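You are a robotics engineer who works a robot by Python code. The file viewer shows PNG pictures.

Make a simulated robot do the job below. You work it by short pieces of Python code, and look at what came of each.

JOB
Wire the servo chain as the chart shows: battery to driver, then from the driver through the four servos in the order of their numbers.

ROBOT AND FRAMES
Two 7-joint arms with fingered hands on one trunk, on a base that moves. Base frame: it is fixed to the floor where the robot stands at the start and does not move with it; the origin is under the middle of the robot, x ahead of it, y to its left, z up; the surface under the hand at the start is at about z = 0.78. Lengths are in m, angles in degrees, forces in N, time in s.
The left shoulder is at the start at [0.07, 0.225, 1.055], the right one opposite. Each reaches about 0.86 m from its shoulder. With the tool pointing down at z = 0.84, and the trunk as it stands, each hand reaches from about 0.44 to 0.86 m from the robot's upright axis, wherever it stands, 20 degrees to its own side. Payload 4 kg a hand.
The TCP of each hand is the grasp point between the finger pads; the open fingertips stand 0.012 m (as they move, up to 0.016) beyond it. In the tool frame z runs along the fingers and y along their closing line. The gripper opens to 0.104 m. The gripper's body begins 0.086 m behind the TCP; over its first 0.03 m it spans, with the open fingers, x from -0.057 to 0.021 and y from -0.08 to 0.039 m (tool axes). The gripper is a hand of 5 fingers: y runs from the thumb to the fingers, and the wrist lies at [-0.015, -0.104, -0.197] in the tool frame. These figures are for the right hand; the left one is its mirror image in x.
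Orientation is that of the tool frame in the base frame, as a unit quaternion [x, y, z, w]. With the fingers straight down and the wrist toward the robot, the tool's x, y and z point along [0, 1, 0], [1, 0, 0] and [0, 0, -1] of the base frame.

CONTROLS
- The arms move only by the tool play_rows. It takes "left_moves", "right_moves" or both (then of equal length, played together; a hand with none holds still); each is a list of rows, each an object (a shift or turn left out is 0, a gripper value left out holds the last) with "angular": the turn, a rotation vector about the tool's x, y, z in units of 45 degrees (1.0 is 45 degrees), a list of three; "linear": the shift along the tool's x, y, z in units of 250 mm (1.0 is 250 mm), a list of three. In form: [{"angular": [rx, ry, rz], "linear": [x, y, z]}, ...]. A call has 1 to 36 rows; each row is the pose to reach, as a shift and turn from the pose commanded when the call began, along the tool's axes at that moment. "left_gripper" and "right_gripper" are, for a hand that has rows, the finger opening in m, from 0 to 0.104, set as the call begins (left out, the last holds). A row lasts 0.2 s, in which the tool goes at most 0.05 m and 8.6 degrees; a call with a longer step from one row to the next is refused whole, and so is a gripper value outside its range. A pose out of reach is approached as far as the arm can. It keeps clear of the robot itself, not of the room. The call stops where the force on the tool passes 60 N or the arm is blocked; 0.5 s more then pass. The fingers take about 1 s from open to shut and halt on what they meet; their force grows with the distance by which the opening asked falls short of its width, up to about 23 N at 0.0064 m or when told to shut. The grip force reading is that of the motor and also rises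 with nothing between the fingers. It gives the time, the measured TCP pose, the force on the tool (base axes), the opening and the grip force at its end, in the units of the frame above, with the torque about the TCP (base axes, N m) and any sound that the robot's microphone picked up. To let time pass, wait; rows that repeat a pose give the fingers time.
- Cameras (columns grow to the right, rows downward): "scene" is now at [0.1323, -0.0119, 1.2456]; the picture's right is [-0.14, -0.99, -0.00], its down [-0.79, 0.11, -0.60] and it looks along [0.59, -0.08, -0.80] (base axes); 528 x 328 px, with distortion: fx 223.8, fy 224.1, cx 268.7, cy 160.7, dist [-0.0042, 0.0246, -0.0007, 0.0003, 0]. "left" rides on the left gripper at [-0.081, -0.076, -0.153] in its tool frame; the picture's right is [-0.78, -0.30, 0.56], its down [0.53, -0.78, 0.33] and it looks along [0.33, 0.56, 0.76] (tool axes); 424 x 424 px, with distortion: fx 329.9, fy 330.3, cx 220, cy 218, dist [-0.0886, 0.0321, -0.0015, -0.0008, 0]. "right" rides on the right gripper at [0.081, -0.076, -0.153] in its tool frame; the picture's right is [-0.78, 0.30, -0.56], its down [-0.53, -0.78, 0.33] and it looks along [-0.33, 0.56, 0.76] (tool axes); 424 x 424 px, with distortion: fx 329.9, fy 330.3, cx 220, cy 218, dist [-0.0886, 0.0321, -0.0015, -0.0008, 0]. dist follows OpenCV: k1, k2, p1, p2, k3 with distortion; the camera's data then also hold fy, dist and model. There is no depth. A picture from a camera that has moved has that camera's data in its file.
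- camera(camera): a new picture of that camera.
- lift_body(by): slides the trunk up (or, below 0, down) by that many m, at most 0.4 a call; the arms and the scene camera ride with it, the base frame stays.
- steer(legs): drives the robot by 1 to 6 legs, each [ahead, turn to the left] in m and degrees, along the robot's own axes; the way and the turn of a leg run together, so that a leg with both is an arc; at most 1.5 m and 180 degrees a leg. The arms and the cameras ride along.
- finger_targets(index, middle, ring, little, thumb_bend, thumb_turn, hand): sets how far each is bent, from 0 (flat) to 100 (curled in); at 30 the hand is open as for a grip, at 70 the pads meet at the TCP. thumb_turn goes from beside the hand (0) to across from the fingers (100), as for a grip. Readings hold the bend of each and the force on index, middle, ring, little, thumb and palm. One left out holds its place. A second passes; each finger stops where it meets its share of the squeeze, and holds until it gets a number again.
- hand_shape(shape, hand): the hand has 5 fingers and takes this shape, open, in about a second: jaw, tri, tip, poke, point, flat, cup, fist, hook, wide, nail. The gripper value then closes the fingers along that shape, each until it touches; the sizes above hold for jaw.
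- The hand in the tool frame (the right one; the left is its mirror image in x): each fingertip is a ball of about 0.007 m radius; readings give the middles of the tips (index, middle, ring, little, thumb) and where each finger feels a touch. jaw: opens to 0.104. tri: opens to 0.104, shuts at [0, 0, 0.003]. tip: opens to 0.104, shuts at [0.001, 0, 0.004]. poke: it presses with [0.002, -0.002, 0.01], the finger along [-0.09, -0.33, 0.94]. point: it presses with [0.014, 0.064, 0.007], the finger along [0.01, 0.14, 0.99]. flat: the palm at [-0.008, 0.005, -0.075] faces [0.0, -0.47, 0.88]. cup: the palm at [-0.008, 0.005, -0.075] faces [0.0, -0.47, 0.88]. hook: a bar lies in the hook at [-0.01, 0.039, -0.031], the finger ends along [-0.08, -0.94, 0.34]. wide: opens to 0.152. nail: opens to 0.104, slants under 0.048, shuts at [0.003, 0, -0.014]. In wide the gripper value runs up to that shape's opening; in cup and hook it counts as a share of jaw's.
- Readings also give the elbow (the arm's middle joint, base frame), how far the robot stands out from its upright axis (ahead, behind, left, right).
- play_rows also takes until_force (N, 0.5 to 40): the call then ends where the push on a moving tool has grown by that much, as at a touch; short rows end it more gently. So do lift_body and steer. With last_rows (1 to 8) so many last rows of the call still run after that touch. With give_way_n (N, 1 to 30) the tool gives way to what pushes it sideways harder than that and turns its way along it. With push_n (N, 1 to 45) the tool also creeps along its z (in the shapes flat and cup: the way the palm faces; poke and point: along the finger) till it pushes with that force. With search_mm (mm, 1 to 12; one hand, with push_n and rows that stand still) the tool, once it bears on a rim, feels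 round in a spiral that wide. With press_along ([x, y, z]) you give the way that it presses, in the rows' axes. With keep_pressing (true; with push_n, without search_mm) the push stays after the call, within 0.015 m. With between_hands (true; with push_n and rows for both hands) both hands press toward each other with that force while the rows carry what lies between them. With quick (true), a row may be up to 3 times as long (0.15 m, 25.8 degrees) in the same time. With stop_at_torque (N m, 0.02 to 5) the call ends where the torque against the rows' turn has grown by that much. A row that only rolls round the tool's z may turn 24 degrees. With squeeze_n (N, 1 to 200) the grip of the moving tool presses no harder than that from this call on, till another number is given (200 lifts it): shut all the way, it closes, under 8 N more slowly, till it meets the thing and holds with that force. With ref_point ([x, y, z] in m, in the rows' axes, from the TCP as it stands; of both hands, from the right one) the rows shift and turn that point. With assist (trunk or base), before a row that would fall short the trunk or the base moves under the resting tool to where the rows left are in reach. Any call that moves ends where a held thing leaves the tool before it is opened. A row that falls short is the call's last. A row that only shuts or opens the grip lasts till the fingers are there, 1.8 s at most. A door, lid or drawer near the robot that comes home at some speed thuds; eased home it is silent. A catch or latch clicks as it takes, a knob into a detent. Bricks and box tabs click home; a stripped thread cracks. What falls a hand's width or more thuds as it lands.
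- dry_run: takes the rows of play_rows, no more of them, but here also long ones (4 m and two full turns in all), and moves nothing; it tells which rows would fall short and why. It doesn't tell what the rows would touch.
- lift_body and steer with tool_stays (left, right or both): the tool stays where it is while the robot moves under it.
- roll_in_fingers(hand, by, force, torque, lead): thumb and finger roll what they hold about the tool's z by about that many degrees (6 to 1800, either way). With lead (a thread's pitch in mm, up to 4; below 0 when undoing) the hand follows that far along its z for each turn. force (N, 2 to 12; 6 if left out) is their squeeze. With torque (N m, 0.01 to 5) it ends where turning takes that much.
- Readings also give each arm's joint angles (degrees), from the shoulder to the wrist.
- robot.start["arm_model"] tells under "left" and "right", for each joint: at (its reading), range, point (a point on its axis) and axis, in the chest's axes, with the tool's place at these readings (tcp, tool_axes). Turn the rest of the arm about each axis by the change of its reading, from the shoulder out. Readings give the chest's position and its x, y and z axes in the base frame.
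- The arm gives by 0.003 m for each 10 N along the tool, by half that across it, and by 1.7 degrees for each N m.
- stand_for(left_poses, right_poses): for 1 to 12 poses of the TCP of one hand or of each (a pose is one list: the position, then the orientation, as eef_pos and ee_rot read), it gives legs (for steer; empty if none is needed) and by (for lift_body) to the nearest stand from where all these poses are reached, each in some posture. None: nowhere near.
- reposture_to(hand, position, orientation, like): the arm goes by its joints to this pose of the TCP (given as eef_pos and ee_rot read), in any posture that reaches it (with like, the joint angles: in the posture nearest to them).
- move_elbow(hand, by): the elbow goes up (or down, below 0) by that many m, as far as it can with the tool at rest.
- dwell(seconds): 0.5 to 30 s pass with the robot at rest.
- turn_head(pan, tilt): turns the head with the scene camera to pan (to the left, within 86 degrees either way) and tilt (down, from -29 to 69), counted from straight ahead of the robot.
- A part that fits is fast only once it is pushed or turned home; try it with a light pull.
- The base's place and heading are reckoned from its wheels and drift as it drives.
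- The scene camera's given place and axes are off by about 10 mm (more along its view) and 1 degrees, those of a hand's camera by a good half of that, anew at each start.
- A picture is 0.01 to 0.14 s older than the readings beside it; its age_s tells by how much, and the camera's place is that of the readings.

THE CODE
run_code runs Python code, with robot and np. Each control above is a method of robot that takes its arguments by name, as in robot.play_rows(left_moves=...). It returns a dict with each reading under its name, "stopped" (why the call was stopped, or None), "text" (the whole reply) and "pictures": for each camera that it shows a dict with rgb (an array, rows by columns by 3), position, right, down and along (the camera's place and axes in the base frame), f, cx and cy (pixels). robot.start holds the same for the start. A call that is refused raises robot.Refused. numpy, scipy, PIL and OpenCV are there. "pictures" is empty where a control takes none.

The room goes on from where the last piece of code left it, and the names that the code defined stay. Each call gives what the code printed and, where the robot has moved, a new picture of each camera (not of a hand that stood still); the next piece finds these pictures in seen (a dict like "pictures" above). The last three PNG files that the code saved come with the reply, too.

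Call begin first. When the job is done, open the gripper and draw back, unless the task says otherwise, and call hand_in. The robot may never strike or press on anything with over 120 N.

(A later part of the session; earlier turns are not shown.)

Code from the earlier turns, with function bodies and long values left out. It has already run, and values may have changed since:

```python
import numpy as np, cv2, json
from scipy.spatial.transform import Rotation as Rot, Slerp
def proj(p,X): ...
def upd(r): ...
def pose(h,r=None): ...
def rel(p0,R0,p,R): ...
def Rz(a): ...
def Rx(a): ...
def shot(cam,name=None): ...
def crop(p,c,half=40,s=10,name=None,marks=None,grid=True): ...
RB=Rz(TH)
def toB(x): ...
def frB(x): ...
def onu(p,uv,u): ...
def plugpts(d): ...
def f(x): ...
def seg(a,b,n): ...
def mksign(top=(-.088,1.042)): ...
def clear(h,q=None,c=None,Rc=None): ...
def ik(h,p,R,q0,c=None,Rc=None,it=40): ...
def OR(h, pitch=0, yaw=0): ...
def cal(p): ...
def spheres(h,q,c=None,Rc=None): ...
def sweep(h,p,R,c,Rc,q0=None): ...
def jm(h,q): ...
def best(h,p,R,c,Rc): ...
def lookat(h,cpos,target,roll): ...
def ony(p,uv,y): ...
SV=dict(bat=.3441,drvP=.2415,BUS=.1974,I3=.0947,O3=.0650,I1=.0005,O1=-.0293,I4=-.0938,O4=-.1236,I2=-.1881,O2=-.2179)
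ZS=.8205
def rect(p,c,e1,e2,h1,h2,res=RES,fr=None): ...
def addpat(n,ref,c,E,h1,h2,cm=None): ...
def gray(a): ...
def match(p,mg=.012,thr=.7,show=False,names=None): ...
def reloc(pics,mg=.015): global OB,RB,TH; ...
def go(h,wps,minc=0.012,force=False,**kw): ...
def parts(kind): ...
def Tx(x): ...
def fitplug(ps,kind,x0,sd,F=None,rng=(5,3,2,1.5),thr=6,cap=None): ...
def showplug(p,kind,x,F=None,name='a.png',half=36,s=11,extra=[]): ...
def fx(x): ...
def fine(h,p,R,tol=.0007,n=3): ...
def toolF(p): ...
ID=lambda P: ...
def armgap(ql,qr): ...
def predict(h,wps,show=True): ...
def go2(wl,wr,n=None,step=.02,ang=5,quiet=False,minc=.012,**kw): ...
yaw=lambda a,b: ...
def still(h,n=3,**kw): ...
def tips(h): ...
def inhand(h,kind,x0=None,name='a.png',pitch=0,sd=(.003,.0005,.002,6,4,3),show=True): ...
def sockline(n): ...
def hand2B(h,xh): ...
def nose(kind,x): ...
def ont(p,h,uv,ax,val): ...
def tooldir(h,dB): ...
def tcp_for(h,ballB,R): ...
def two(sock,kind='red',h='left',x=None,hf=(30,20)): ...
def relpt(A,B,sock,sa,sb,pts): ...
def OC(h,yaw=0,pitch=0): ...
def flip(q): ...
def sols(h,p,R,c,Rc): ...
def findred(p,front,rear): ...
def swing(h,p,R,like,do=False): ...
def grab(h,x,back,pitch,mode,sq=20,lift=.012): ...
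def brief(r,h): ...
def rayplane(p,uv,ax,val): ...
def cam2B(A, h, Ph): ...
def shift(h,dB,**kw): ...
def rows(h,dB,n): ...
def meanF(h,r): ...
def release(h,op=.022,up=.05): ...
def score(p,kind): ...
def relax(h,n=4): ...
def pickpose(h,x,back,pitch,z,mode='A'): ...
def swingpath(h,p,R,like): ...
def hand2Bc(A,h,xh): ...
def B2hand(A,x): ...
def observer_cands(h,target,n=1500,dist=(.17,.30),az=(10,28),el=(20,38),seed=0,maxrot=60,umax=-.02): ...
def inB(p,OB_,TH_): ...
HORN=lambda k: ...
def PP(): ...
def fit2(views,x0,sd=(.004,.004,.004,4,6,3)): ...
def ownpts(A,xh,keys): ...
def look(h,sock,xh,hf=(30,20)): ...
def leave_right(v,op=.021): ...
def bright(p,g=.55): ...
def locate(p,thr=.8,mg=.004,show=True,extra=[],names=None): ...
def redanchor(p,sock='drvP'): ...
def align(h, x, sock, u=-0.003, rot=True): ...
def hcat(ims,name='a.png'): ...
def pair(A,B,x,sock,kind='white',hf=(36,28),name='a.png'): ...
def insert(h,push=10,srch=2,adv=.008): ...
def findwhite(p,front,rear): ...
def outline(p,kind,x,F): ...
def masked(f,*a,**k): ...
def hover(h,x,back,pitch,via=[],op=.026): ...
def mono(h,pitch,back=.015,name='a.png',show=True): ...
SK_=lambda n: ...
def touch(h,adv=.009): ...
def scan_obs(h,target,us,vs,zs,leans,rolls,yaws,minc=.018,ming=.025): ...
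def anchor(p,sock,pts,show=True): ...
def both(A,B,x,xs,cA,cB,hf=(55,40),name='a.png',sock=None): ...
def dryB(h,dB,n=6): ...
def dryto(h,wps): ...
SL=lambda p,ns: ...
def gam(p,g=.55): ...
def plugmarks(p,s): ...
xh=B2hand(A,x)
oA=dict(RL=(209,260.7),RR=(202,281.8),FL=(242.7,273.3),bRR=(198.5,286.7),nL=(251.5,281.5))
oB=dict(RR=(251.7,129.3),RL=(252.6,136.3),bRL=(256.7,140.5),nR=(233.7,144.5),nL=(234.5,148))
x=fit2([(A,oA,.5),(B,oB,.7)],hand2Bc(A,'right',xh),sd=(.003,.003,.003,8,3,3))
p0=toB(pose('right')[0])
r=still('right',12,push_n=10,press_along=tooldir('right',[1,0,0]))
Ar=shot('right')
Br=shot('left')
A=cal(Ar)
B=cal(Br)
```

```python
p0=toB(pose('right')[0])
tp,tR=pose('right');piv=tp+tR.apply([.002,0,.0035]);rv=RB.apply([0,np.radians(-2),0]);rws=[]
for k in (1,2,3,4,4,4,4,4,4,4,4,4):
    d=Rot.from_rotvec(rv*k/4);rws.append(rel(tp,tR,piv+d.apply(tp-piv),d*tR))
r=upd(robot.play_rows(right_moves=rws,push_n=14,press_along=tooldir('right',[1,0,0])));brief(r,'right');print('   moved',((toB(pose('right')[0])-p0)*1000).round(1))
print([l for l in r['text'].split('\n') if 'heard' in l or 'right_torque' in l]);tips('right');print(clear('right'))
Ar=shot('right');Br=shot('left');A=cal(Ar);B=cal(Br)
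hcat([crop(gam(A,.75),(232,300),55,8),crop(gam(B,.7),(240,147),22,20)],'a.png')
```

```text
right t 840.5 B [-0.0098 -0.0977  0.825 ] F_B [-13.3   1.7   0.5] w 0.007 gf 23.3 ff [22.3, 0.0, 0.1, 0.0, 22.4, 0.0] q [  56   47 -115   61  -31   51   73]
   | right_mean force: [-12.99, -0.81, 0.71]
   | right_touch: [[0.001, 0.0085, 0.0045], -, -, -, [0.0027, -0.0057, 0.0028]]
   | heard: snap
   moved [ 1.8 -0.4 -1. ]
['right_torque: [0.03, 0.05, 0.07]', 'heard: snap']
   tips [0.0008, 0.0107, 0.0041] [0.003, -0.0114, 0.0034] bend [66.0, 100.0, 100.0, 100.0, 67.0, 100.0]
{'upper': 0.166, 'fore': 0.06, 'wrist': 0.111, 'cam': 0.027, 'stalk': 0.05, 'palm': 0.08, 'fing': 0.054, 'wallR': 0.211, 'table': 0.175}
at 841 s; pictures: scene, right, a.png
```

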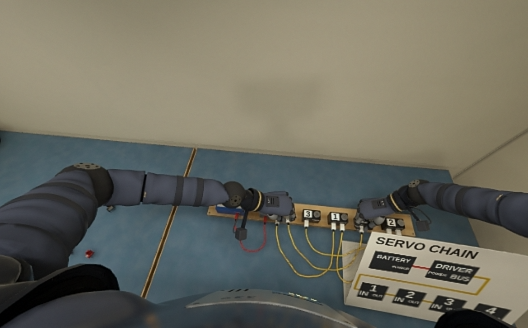

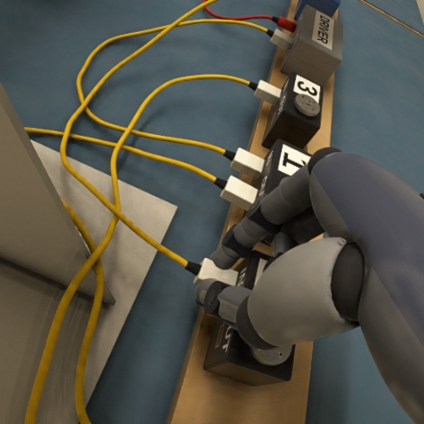

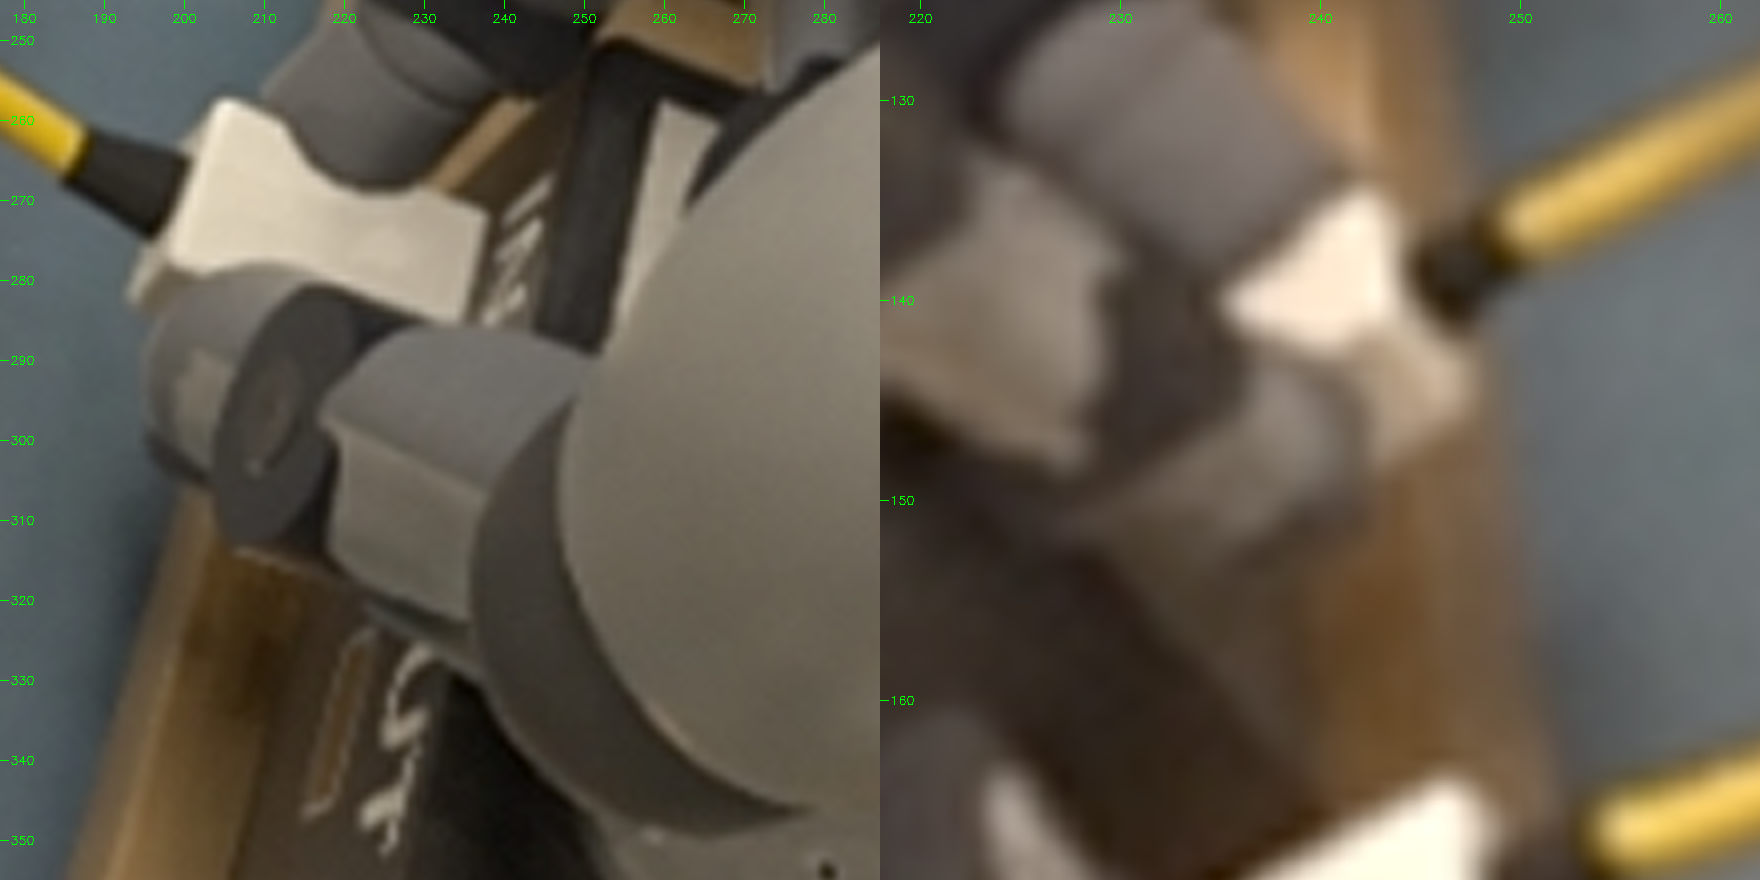

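```python
relax('right',n=3)
r=still('right',4,grip=.019);brief(r,'right')
b=toB(pose('right')[0])
w=[(frB([b[0]-.002,b[1],b[2]+.010]),OR('right',16,0)),(frB([b[0]-.003,b[1],b[2]+.02]),OR('right',18,0)),(frB([-.012,b[1],.865]),OR('right',22,0))]
r=go('right',w,step=.004,ang=2,until_force=5)
if not r['stopped']: r=go('right',[(frB([.0,b[1]-.01,.94]),OR('right',22,0))],step=.015)
r=go('left',[(frB([-.03,.12,.89]),OR('left',12,0)),(frB([-.033,.06,.88]),OR('left',12,0)),(frB([-.033,.06,.852]),OR('left',12,0))],step=.008,ang=3,until_force=4)
C=scan_obs('right',np.array([-.01,.065,.822]),[.01,.03],[-.08,-.055,-.035],[.88,.9],[0,8,16],[10,20,30],[-15,-8,0,8])
```

```text
F [-3.6 -0.9  0.9] [-0.011 -0.097  0.827]
right t 846.2 B [-0.0107 -0.0968  0.8272] F_B [-1.1 -0.4  0.3] w 0.018 gf 0.1 ff [0.0, 0.1, 0.0, 0.0, 0.5, 0.0] q [  56   48 -115   63  -31   49   73]
   | right_mean force: [-0.89, 0.11, 0.2]
   | right_touch: [-, -, -, -, [-0.0082, -0.0264, -0.0195]]
right t 848.7 B [-0.0115 -0.0973  0.8639] F_B [0.  0.2 0.9] w 0.0169 gf 0.0 ff [0.1, 0.0, 0.0, 0.0, 0.1, 0.0] q [  63   48 -119   66  -34   56   81]
   err [ 0.6036 -0.4263 -1.0875] 0.28
   clear {'cam': 0.041, 'stalk': 0.058}
right t 850.4 B [ 0.0004 -0.1054  0.9398] F_B [-0.1  0.1 -0.4] w 0.0169 gf 0.0 ff [0.0, 0.0, 0.0, 0.1, 0.0, 0.0] q [  74   56 -121   77  -39   59   89]
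   err [ 0.1877  1.5008 -0.1875] 0.2
left t 856.2 B [-0.033   0.0595  0.8506] F_B [-1.1 -0.1  0.7] w 0.0082 gf 10.2 ff [10.3, 0.0, 0.0, 0.0, 10.4, 0.0] q [  49    3 -101   66   89  -35  -34]
   | left_touch: [[-0.0019, 0.0056, 0.0036], -, -, -, [-0.0015, -0.0086, 0.0029]]
   err [ 0.0383 -0.5077 -1.3875] 0.16
[ 0.31 32.73 11.18] (0.01, -0.035, 0.9, 0, 30, 8) [155. 247.] 0.02 0.033
[ 0.3  34.67  9.73] (0.03, -0.035, 0.9, 0, 30, 0) [128. 234.] 0.023 0.037
[ 0.31 33.05  6.79] (0.03, -0.035, 0.9, 0, 30, 8) [137. 234.] 0.037 0.037
[ 0.32 30.86 10.39] (0.01, -0.055, 0.9, 0, 30, 8) [160. 237.] 0.02 0.053
[ 0.29 40.09  7.76] (0.03, -0.035, 0.88, 8, 20, -8) [150. 209.] 0.026 0.033
[ 0.32 32.65  9.  ] (0.03, -0.055, 0.9, 0, 30, 0) [133. 222.] 0.023 0.056
[ 0.32 31.12  6.3 ] (0.03, -0.055, 0.9, 0, 30, 8) [143. 223.] 0.037 0.056
[ 0.29 41.82  8.02] (0.03, -0.035, 0.88, 0, 10, 8) [181. 185.] 0.024 0.026
at 856 s; pictures: scene, right, left
```

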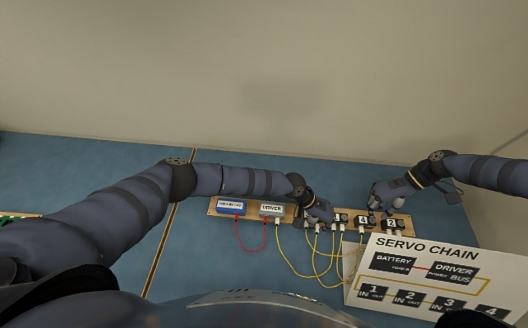

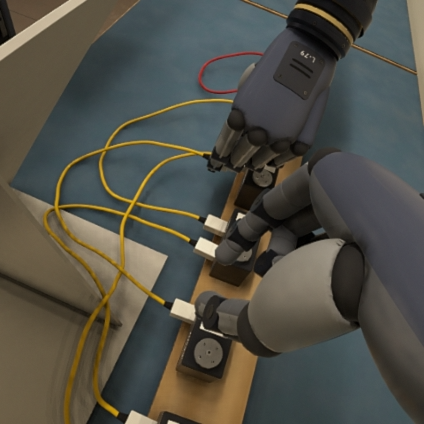

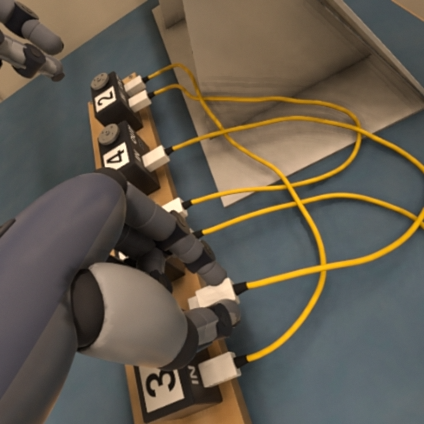

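```python
t=C[5]
r=go('right',[(frB([.025,-.08,.935]),RB*Rx(15)*RB.inv()*OR('right',12,0)),(t[5],t[6])],step=.012,ang=4)
Ar=shot('left');Br=shot('right');A=cal(Ar);B=cal(Br)
cB=proj(B,frB([-.015,.075,.832]))[0]
hcat([crop(A,(212,332),55,8),crop(B,cB,40,11)],'a.png')
```

```text
right t 858.6 B [ 0.0291 -0.0548  0.9013] F_B [-0.9 -0.7 -0.5] w 0.0169 gf 0.0 ff [0.0, 0.0, 0.0, 0.0, 0.1, 0.1] q [ 48  53 -98  63 -11  64  45]
   err [-0.9021  0.0614  1.3125] 0.24
   clear {'fore': 0.049, 'cam': 0.022, 'stalk': 0.043}
at 859 s; pictures: scene, right, a.png
```

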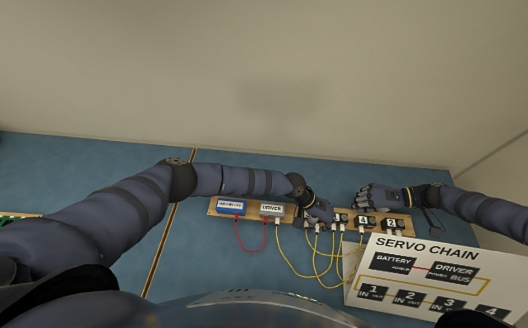

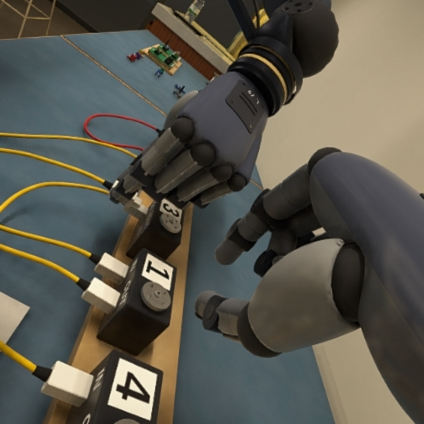

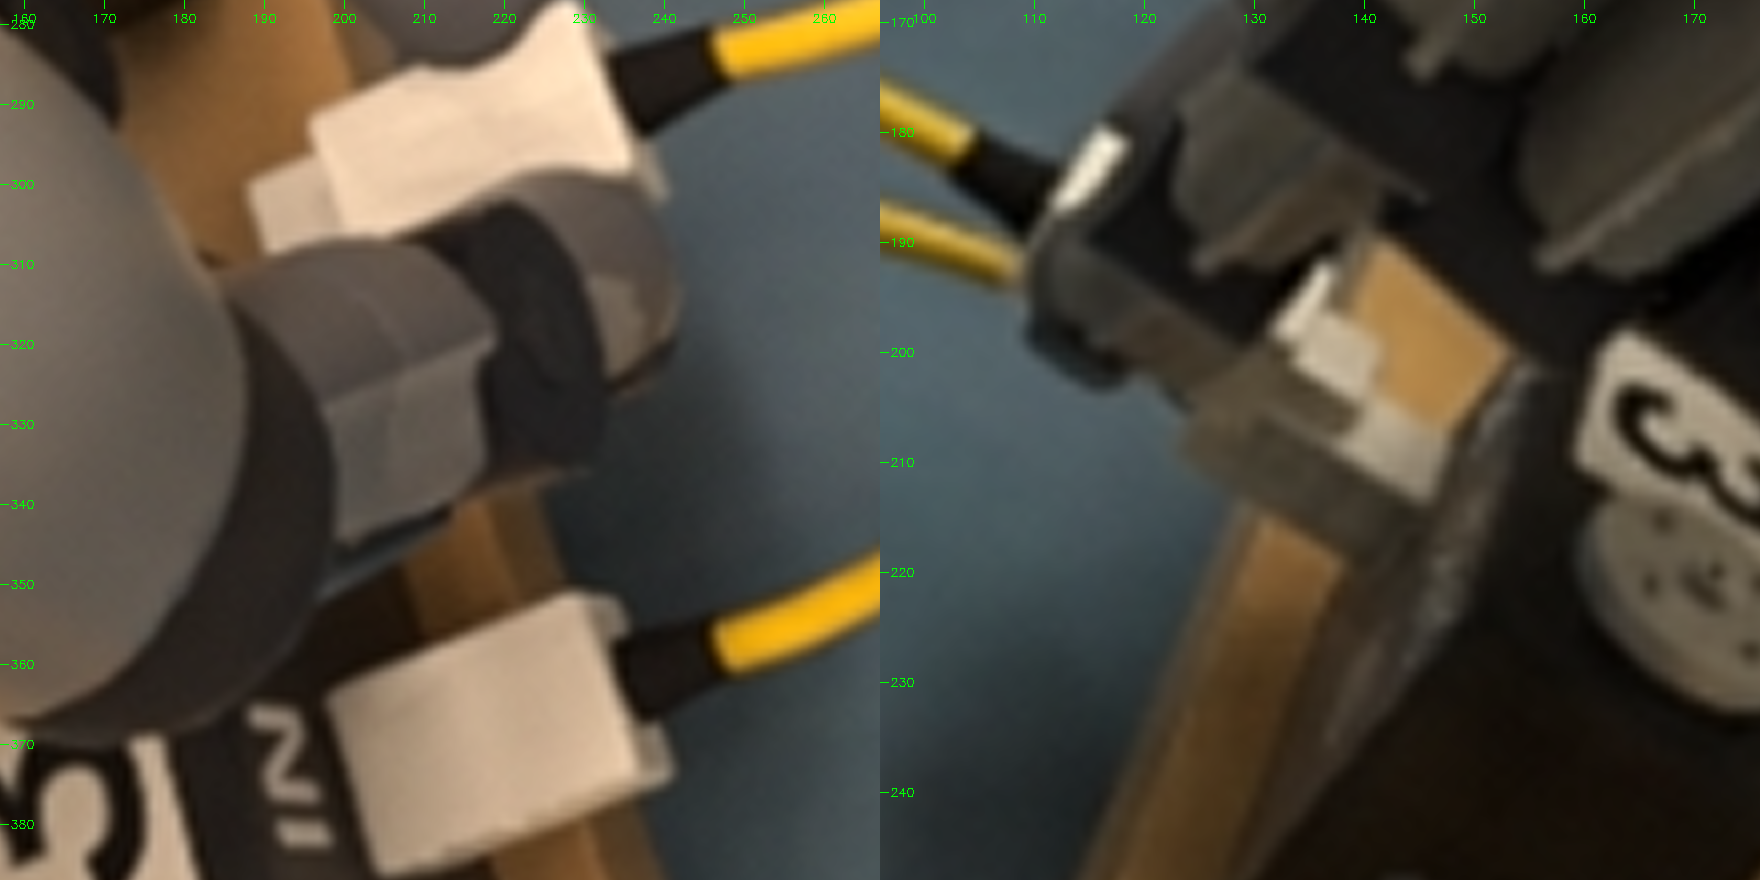

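```python
A=anchor(Ar,'I3',dict(FL=(204.3,386.7),FR=(197.7,363.7),RL=(236.8,373.3),bRL=(241.3,374),RR=(229,350.6)))
B=anchor(Br,'I3',dict(FR=(145.8,213.7),FL=(148,207.3),bRR=(123,209)))
oA=dict(FR=(195.4,291.7),RR=(228.3,276.6),bRL=(240.7,301.5),nR=(187.7,300))
oB=dict(RL=(116,179),RR=(111.7,187),nL=(141.8,199.7),nR=(140.3,205),bnR=(137.5,207.7))
x=fit2([(A,oA,.5),(B,oB,.7)],np.array([-.022,.064,.845,0,0,0]),sd=(.004,.004,.004,8,4,3));print(fx(x),nose('white',x)*1000)
xh=B2hand(A,x);print(fx(xh))
xs=np.r_[SK_('I3'),0,0,0]
both(A,B,x,xs,(212,332),cB,hf=(55,40),sock='O3')
```

```text
loc [-0.8  0.5  0.5] [0.02 0.03 0.02] res [-0.2  0.2  0.1  0.2 -0.1  0.   0.1 -0.1  0.2 -0.3]

  loc [ 1.3 -0.5  0.3] [ 0.01 -0.01 -0.11] res [ 0.1  0.4  0.2  0.2 -0.3 -1.1]
  res [ 0.2  0.2  0.5 -0.6  0.3 -0.1 -0.1  0.1  0.3  0.8  0.4 -0.8  1.1 -0.1  0.1  0.   0.3  1.3]
pos [-21.1  61.9 845.5] ypr [-0.1 -1.5  0.8] [-14.335   61.8527 845.6355]
pos [14.8  2.5 -3.4] ypr [ -0.  -13.5   0.6]
at 859 s; pictures: a.png
```

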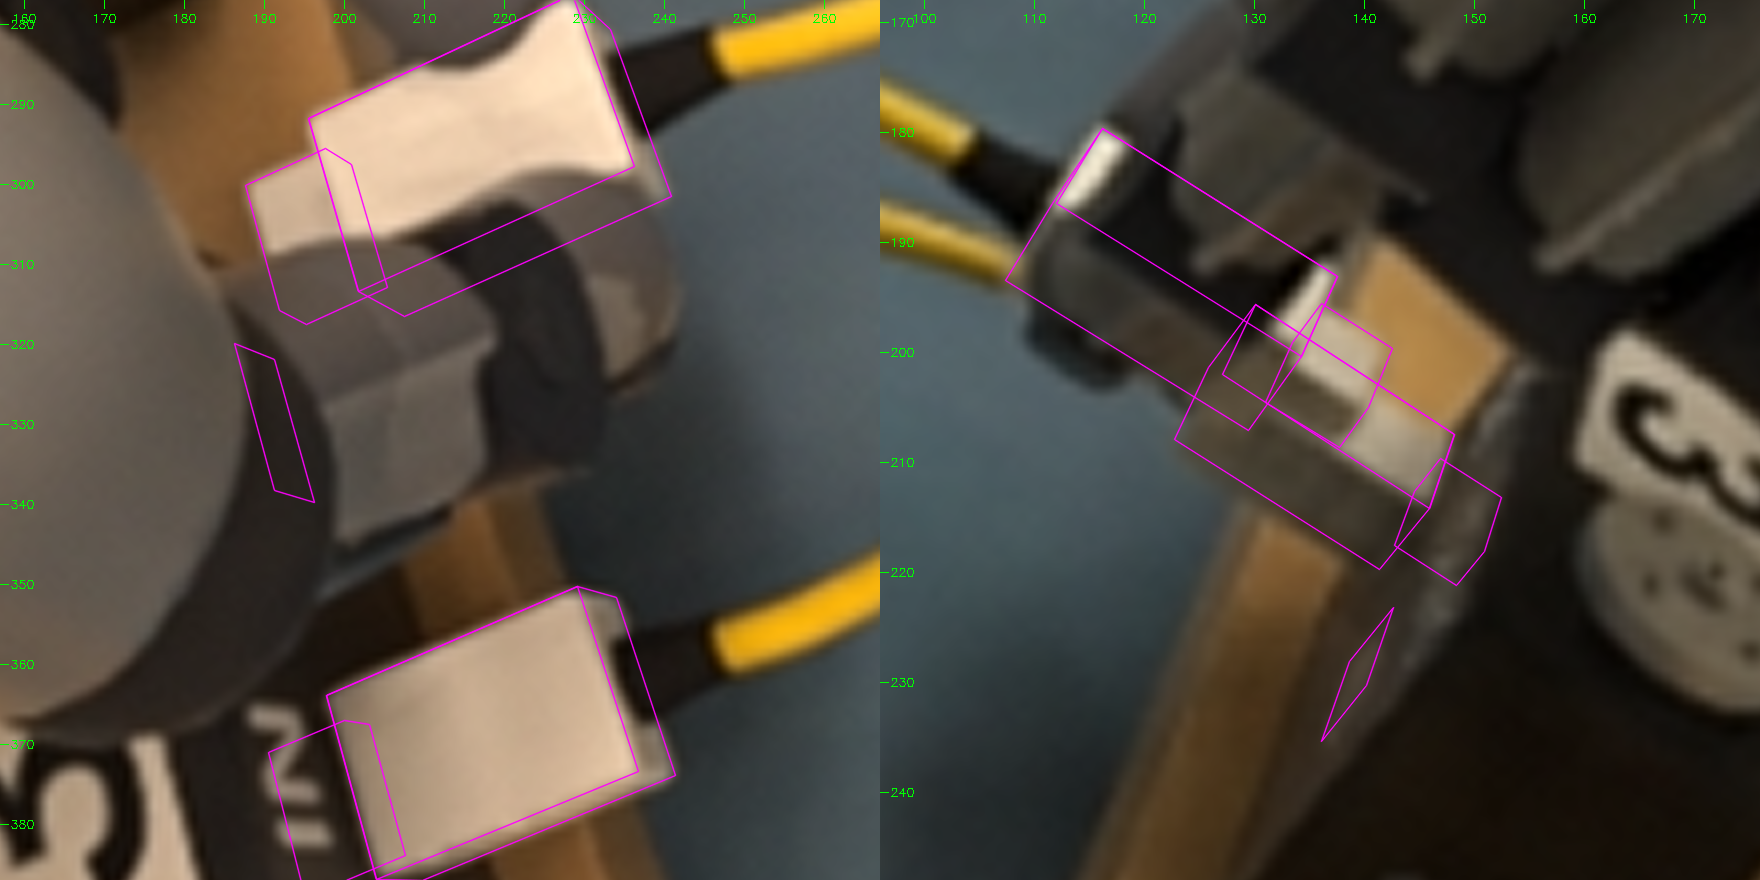

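```python
tp,tR=pose('left');n=nose('white',x);dR=Rz(-2)
p1=frB([-.0045,SV['O3']-.0005,ZS])+dR.apply(tp-frB(n));R1=dR*tR;print(toB(p1))
r=go('left',[(p1+RB.apply([-.002,0,.02]),R1),(p1,R1)],step=.004,ang=2,until_force=2.5);print(fine('left',p1,R1))
Ar=shot('left');Br=shot('right');A=cal(Ar);B=cal(Br)
hcat([crop(gam(A,.8),(212,325),55,8),crop(B,(130,215),31,14)[np.r_[0:868,[867]*12]]],'a.png')
```

```text
[-0.0231  0.0629  0.8255]
left t 860.7 B [-0.0225  0.0639  0.8264] F_B [0.8 0.4 0.3] w 0.0073 gf 10.6 ff [11.0, 0.1, 0.0, 0.0, 10.9, 0.0] q [ 46   0 -98  56  94 -38 -47]
   | left_touch: [[-0.0022, 0.0066, 0.004], -, -, -, [-0.0011, -0.0083, 0.0038]]
   err [0.3543 1.1449 0.9355] 0.15
[-0.1457 -0.1551  0.0355]
at 861 s; pictures: scene, left, a.png
```

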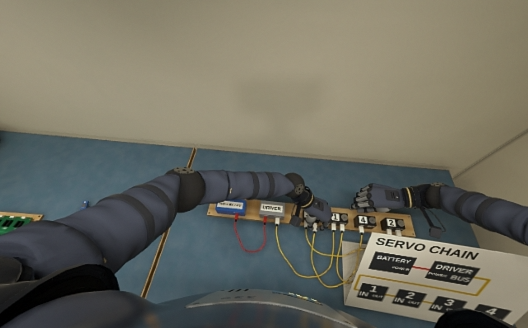

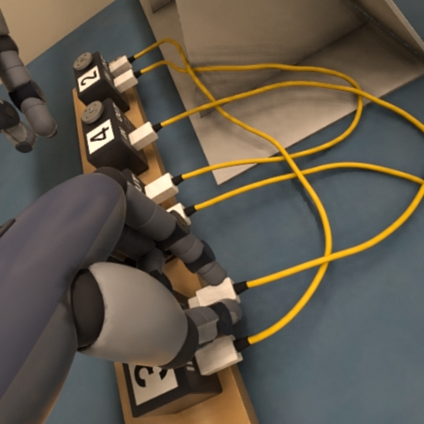

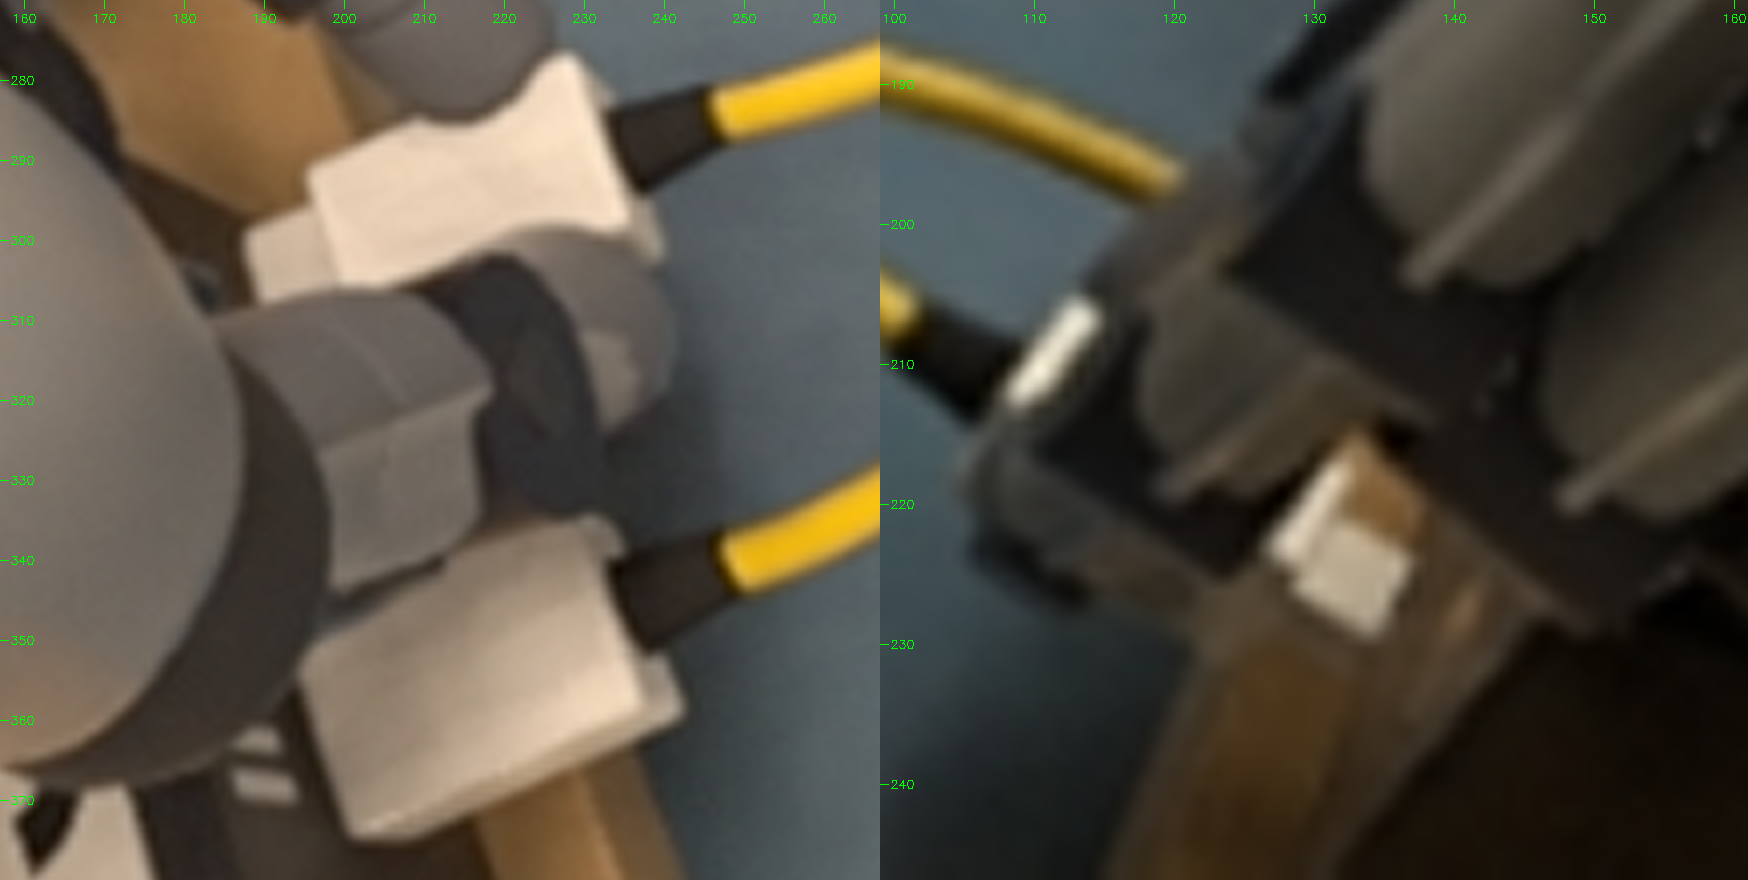

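```python
B0=anchor(Br,'I3',dict(FR=(145.8,213.7),FL=(148,207.3),bRR=(123,209)))
A=anchor(Ar,'I3',dict(FL=(201,374.7),FR=(194,352),RL=(237.7,358),bRL=(242.7,359.3)))
oA=dict(FR=(195.2,291.3),RR=(228.3,276.3),bRL=(240.3,302),nR=(187.4,299.6))
oB=dict(RL=(113.2,204.8),RR=(108,212.8),nL=(137.2,223.7),nR=(134.7,229.7))
x=fit2([(A,oA,.5),(B0,oB,.9)],hand2Bc(A,'left',xh),sd=(.003,.003,.003,8,3,3));print(fx(x),nose('white',x)*1000,nose('white',hand2Bc(A,'left',xh))*1000)
both(gam(A,.8),gam(B0,.8),x,xs,(212,325),(132,222),hf=(55,31),sock='O3')
```

```text
loc [ 1.4 -0.2  0.8] [ 0.05 -0.02 -0.12] res [ 0.1  0.4  0.2  0.2 -0.3 -1.1]

  loc [-0.8 -0.5  1.6] [-0.04  0.01 -0.02] res [ 0.3  0.5 -0.4 -2.  -0.1  0.1  0.2  0. ]
  res [ 0.2  0.2  0.   0.3 -0.3 -0.4 -0.  -0.1 -0.5  0.1 -0.2 -0.7  0.4  0.3  0.1 -0.1]
pos [-10.9  63.6 819.7] ypr [-2.9 -1.7  2.1] [ -4.079   63.216  819.8551] [ -4.5546  63.9324 820.5897]
at 861 s; pictures: a.png
```

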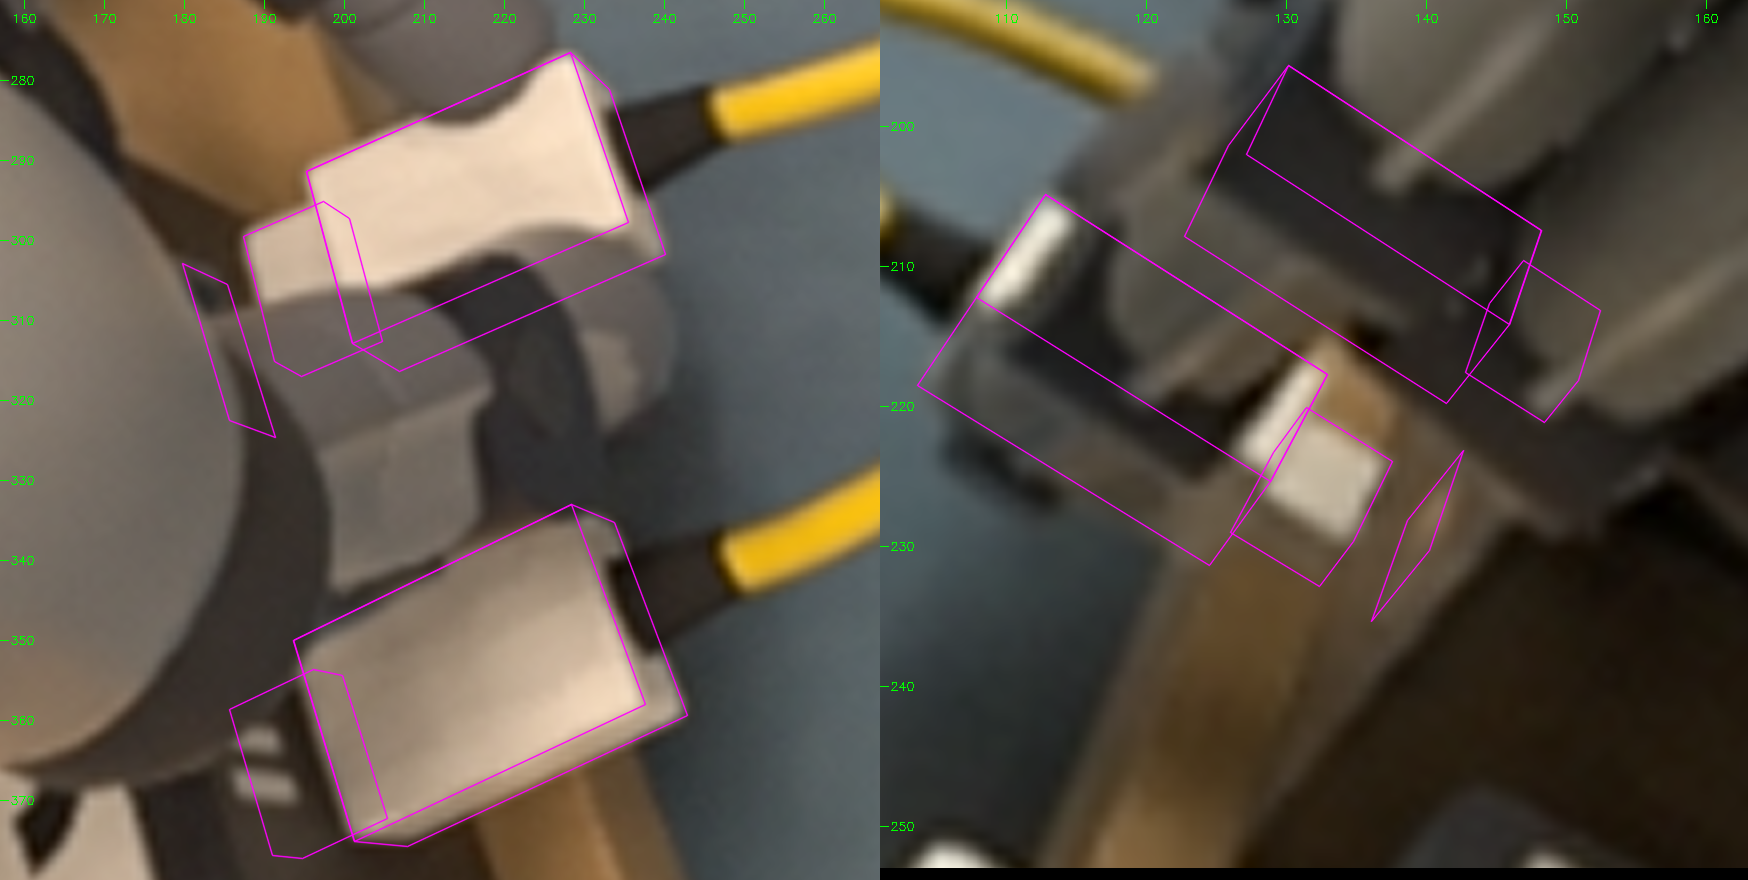

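```python
p0=toB(pose('left')[0])
r=upd(robot.play_rows(**rows('left',[.001,.0009,.0002],3)));print(((toB(pose('left')[0])-p0)*1000).round(1))
r=touch('left',.009)
Ar=shot('left');Br=shot('right');A=cal(Ar);B=cal(Br)
hcat([crop(gam(A,.8),(212,318),44,10),crop(gam(B,.8),(132,220),22,20)],'a.png')
```

```text
[ 1.3 -0.4 -0.8]
left t 864.7 B [-0.0202  0.0628  0.8256] F_B [-2.6 -0.3  0.4] w 0.0067 gf 15.3 ff [16.1, 0.1, 0.0, 0.0, 15.5, 0.1] q [ 46  -1 -97  54  95 -39 -49]
   | left_touch: [[-0.0014, 0.0064, 0.0043], -, -, -, [-0.0009, -0.008, 0.0032]]
   | stopped in row 9 (left hand): the force on the tool changed by as much as was asked; the commanded pose now lies on the row's line, as far along as the tool got
   moved [1.8 0.5 0.9]
at 865 s; pictures: scene, left, a.png
```

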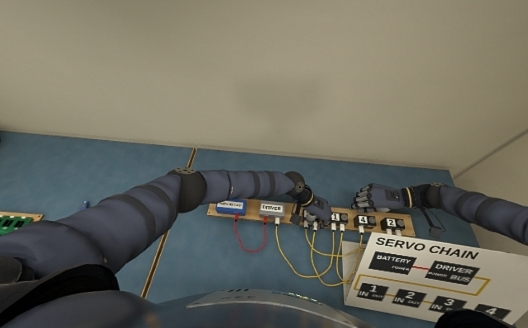

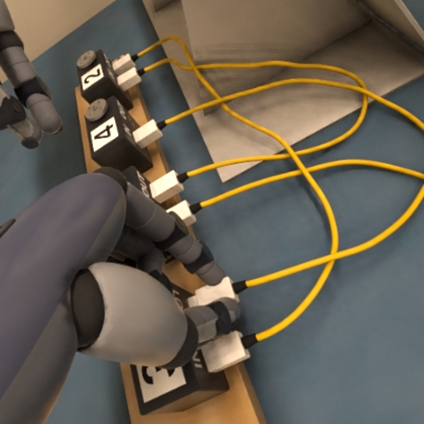

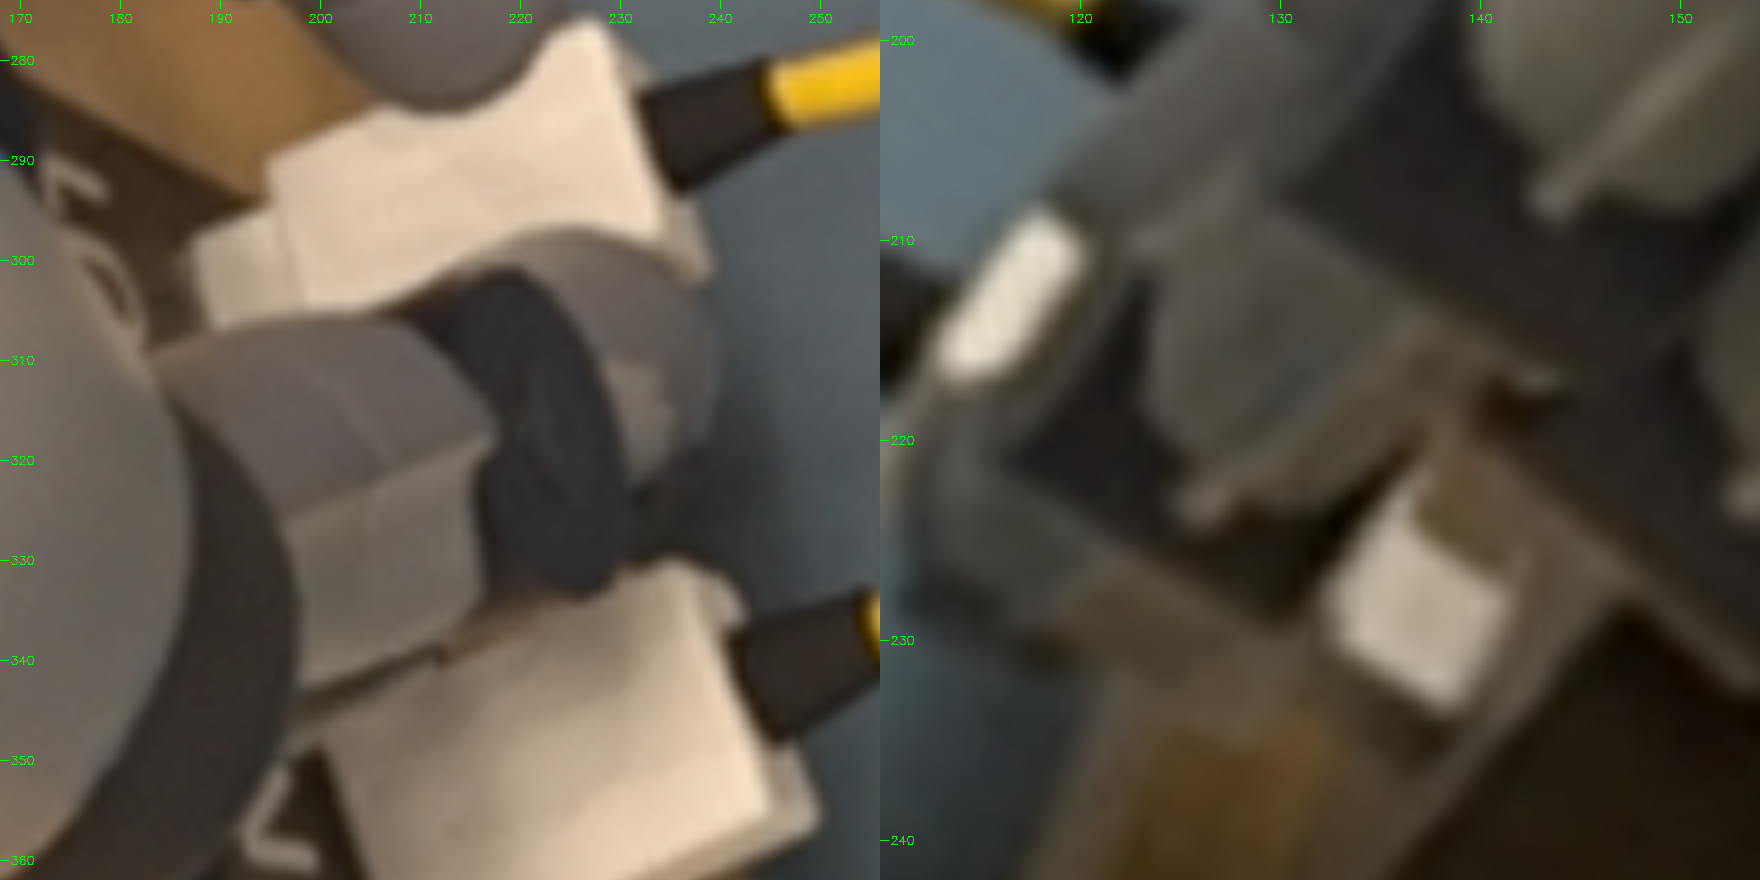

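```python
A=anchor(Ar,'I3',dict(FR=(199.7,347.5),RL=(245,355),bRL=(250.3,356),RR=(236,329.5)))
B0=anchor(Br,'I3',dict(FR=(145.8,213.7),FL=(148,207.3),bRR=(123,209)),show=False)
oA=dict(FR=(194.5,290),RR=(227.5,275.3),bRL=(239.3,301),nR=(187,297.8))
oB=dict(RL=(118,208.3),RR=(112.7,216.3),nL=(141.8,228.2),nR=(139,234.2))
x=fit2([(A,oA,.5),(B0,oB,.9)],hand2Bc(A,'left',xh),sd=(.003,.003,.003,8,3,3));print(fx(x),nose('white',x)*1000,nose('white',hand2Bc(A,'left',xh))*1000)
both(gam(A,.8),gam(B0,.8),x,xs,(212,318),(132,222),hf=(44,22),sock='O3')
```

```text
loc [-0.8  0.1 -0.5] [ 0.01  0.03 -0.04] res [ 0.2 -0.4  0.3 -0.1 -0.   0.4 -0.5  0.1]
  res [-0.2 -0.2 -0.1  0.1  0.   0.1 -0.8  0.4 -0.8  0.1 -0.6 -0.8 -0.9  0.1 -1.1 -0.2]
pos [ -6.1  62.4 818.7] ypr [-4.5  0.4  2.3] [  0.6459  61.9089 818.6187] [  0.515   63.0843 817.8532]
at 865 s; pictures: a.png
```

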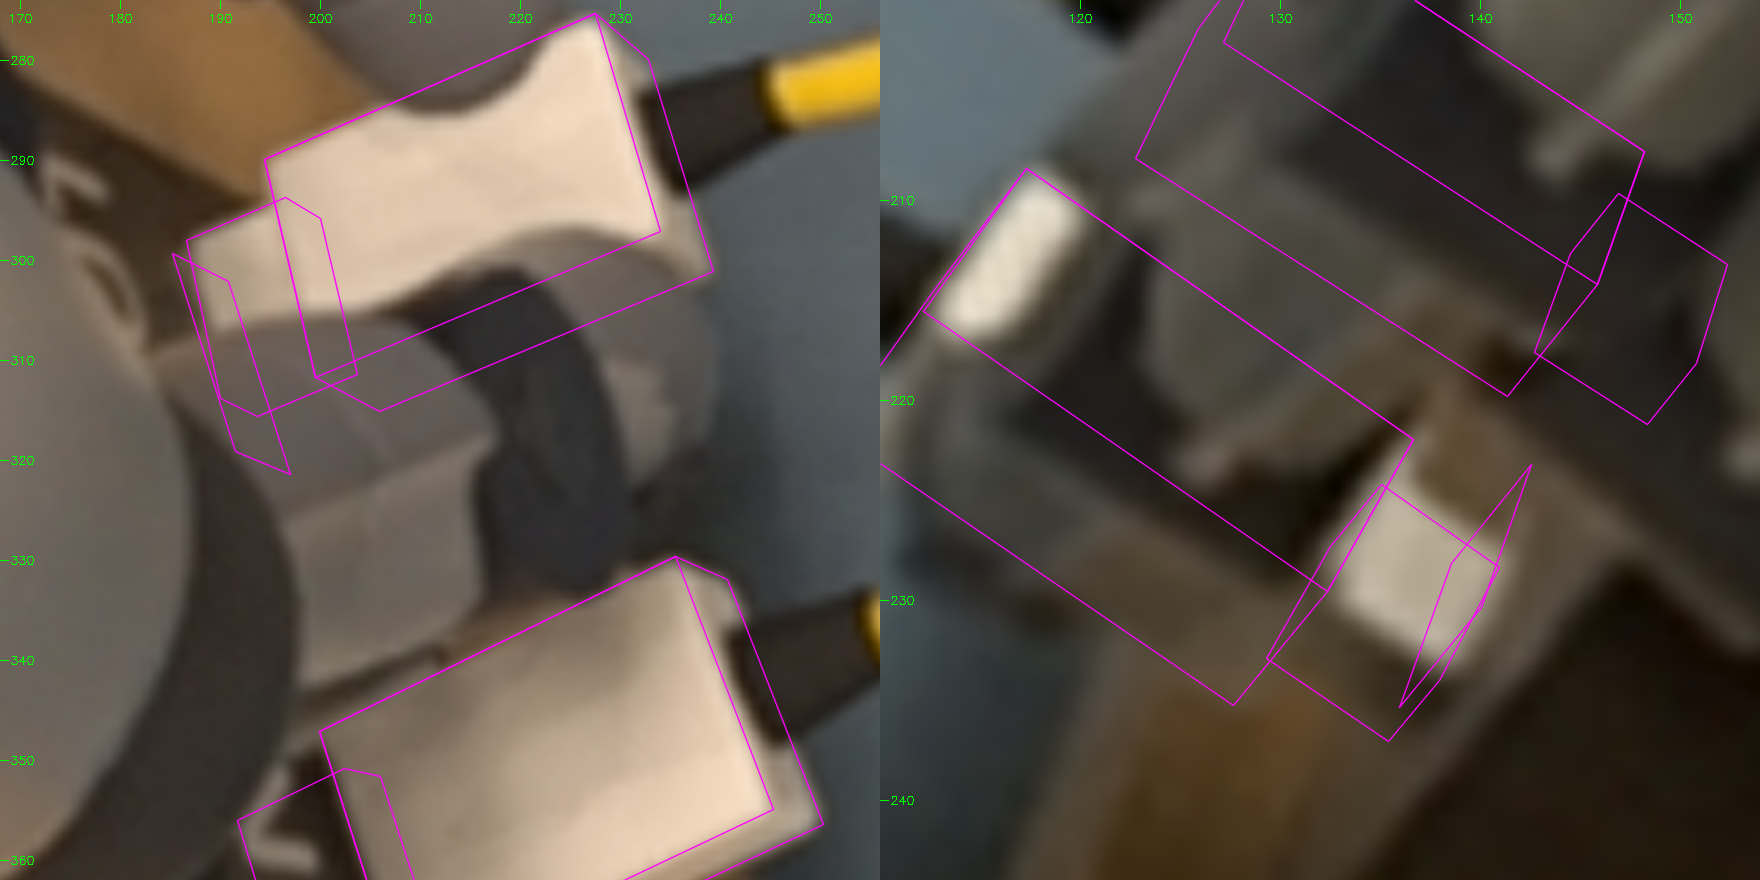

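```python
r=upd(robot.play_rows(**rows('left',[-.003,0,0],3)))
tp,tR=pose('left');n=nose('white',x)+[-.002,0,0];dR=Rz(3)
p1=frB(n+[0,.0029,.0017])+dR.apply(tp-frB(n));R1=dR*tR;print(toB(tp),toB(p1))
r=go('left',[(p1,R1)],step=.0015,ang=1.5)
r=touch('left',.008)
Ar=shot('left');Br=shot('right');A=cal(Ar);B=cal(Br)
hcat([crop(gam(A,.8),(212,318),44,10),crop(gam(B,.8),(132,220),22,20,marks=SL(B0,('O3',)))],'a.png')
```

```text
[-0.0195  0.0636  0.8248] [-0.0195  0.0656  0.8265]
left t 866.5 B [-0.02    0.0651  0.828 ] F_B [ 1.4 -0.2  0.5] w 0.0072 gf 10.9 ff [10.9, 0.1, 0.1, 0.0, 11.0, 0.0] q [ 46   2 -98  58  92 -36 -42]
   | left_touch: [[-0.0025, 0.0061, 0.0037], -, -, -, [-0.0005, -0.0067, 0.003]]
   err [-0.3774 -0.5241  1.5   ] 0.44
left t 868.0 B [-0.0192  0.065   0.8282] F_B [-1.8  0.1  0.7] w 0.0057 gf 14.0 ff [14.0, 0.0, 0.1, 0.1, 14.2, 0.0] q [ 46   1 -98  58  92 -36 -43]
   | left_touch: [[-0.0013, 0.0057, 0.0045], -, -, -, [-0.0027, -0.0073, 0.0037]]
   | stopped in row 5 (left hand): the force on the tool changed by as much as was asked; the commanded pose now lies on the row's line, as far along as the tool got
   moved [ 0.8 -0.1  0.2]
at 868 s; pictures: scene, left, a.png
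```

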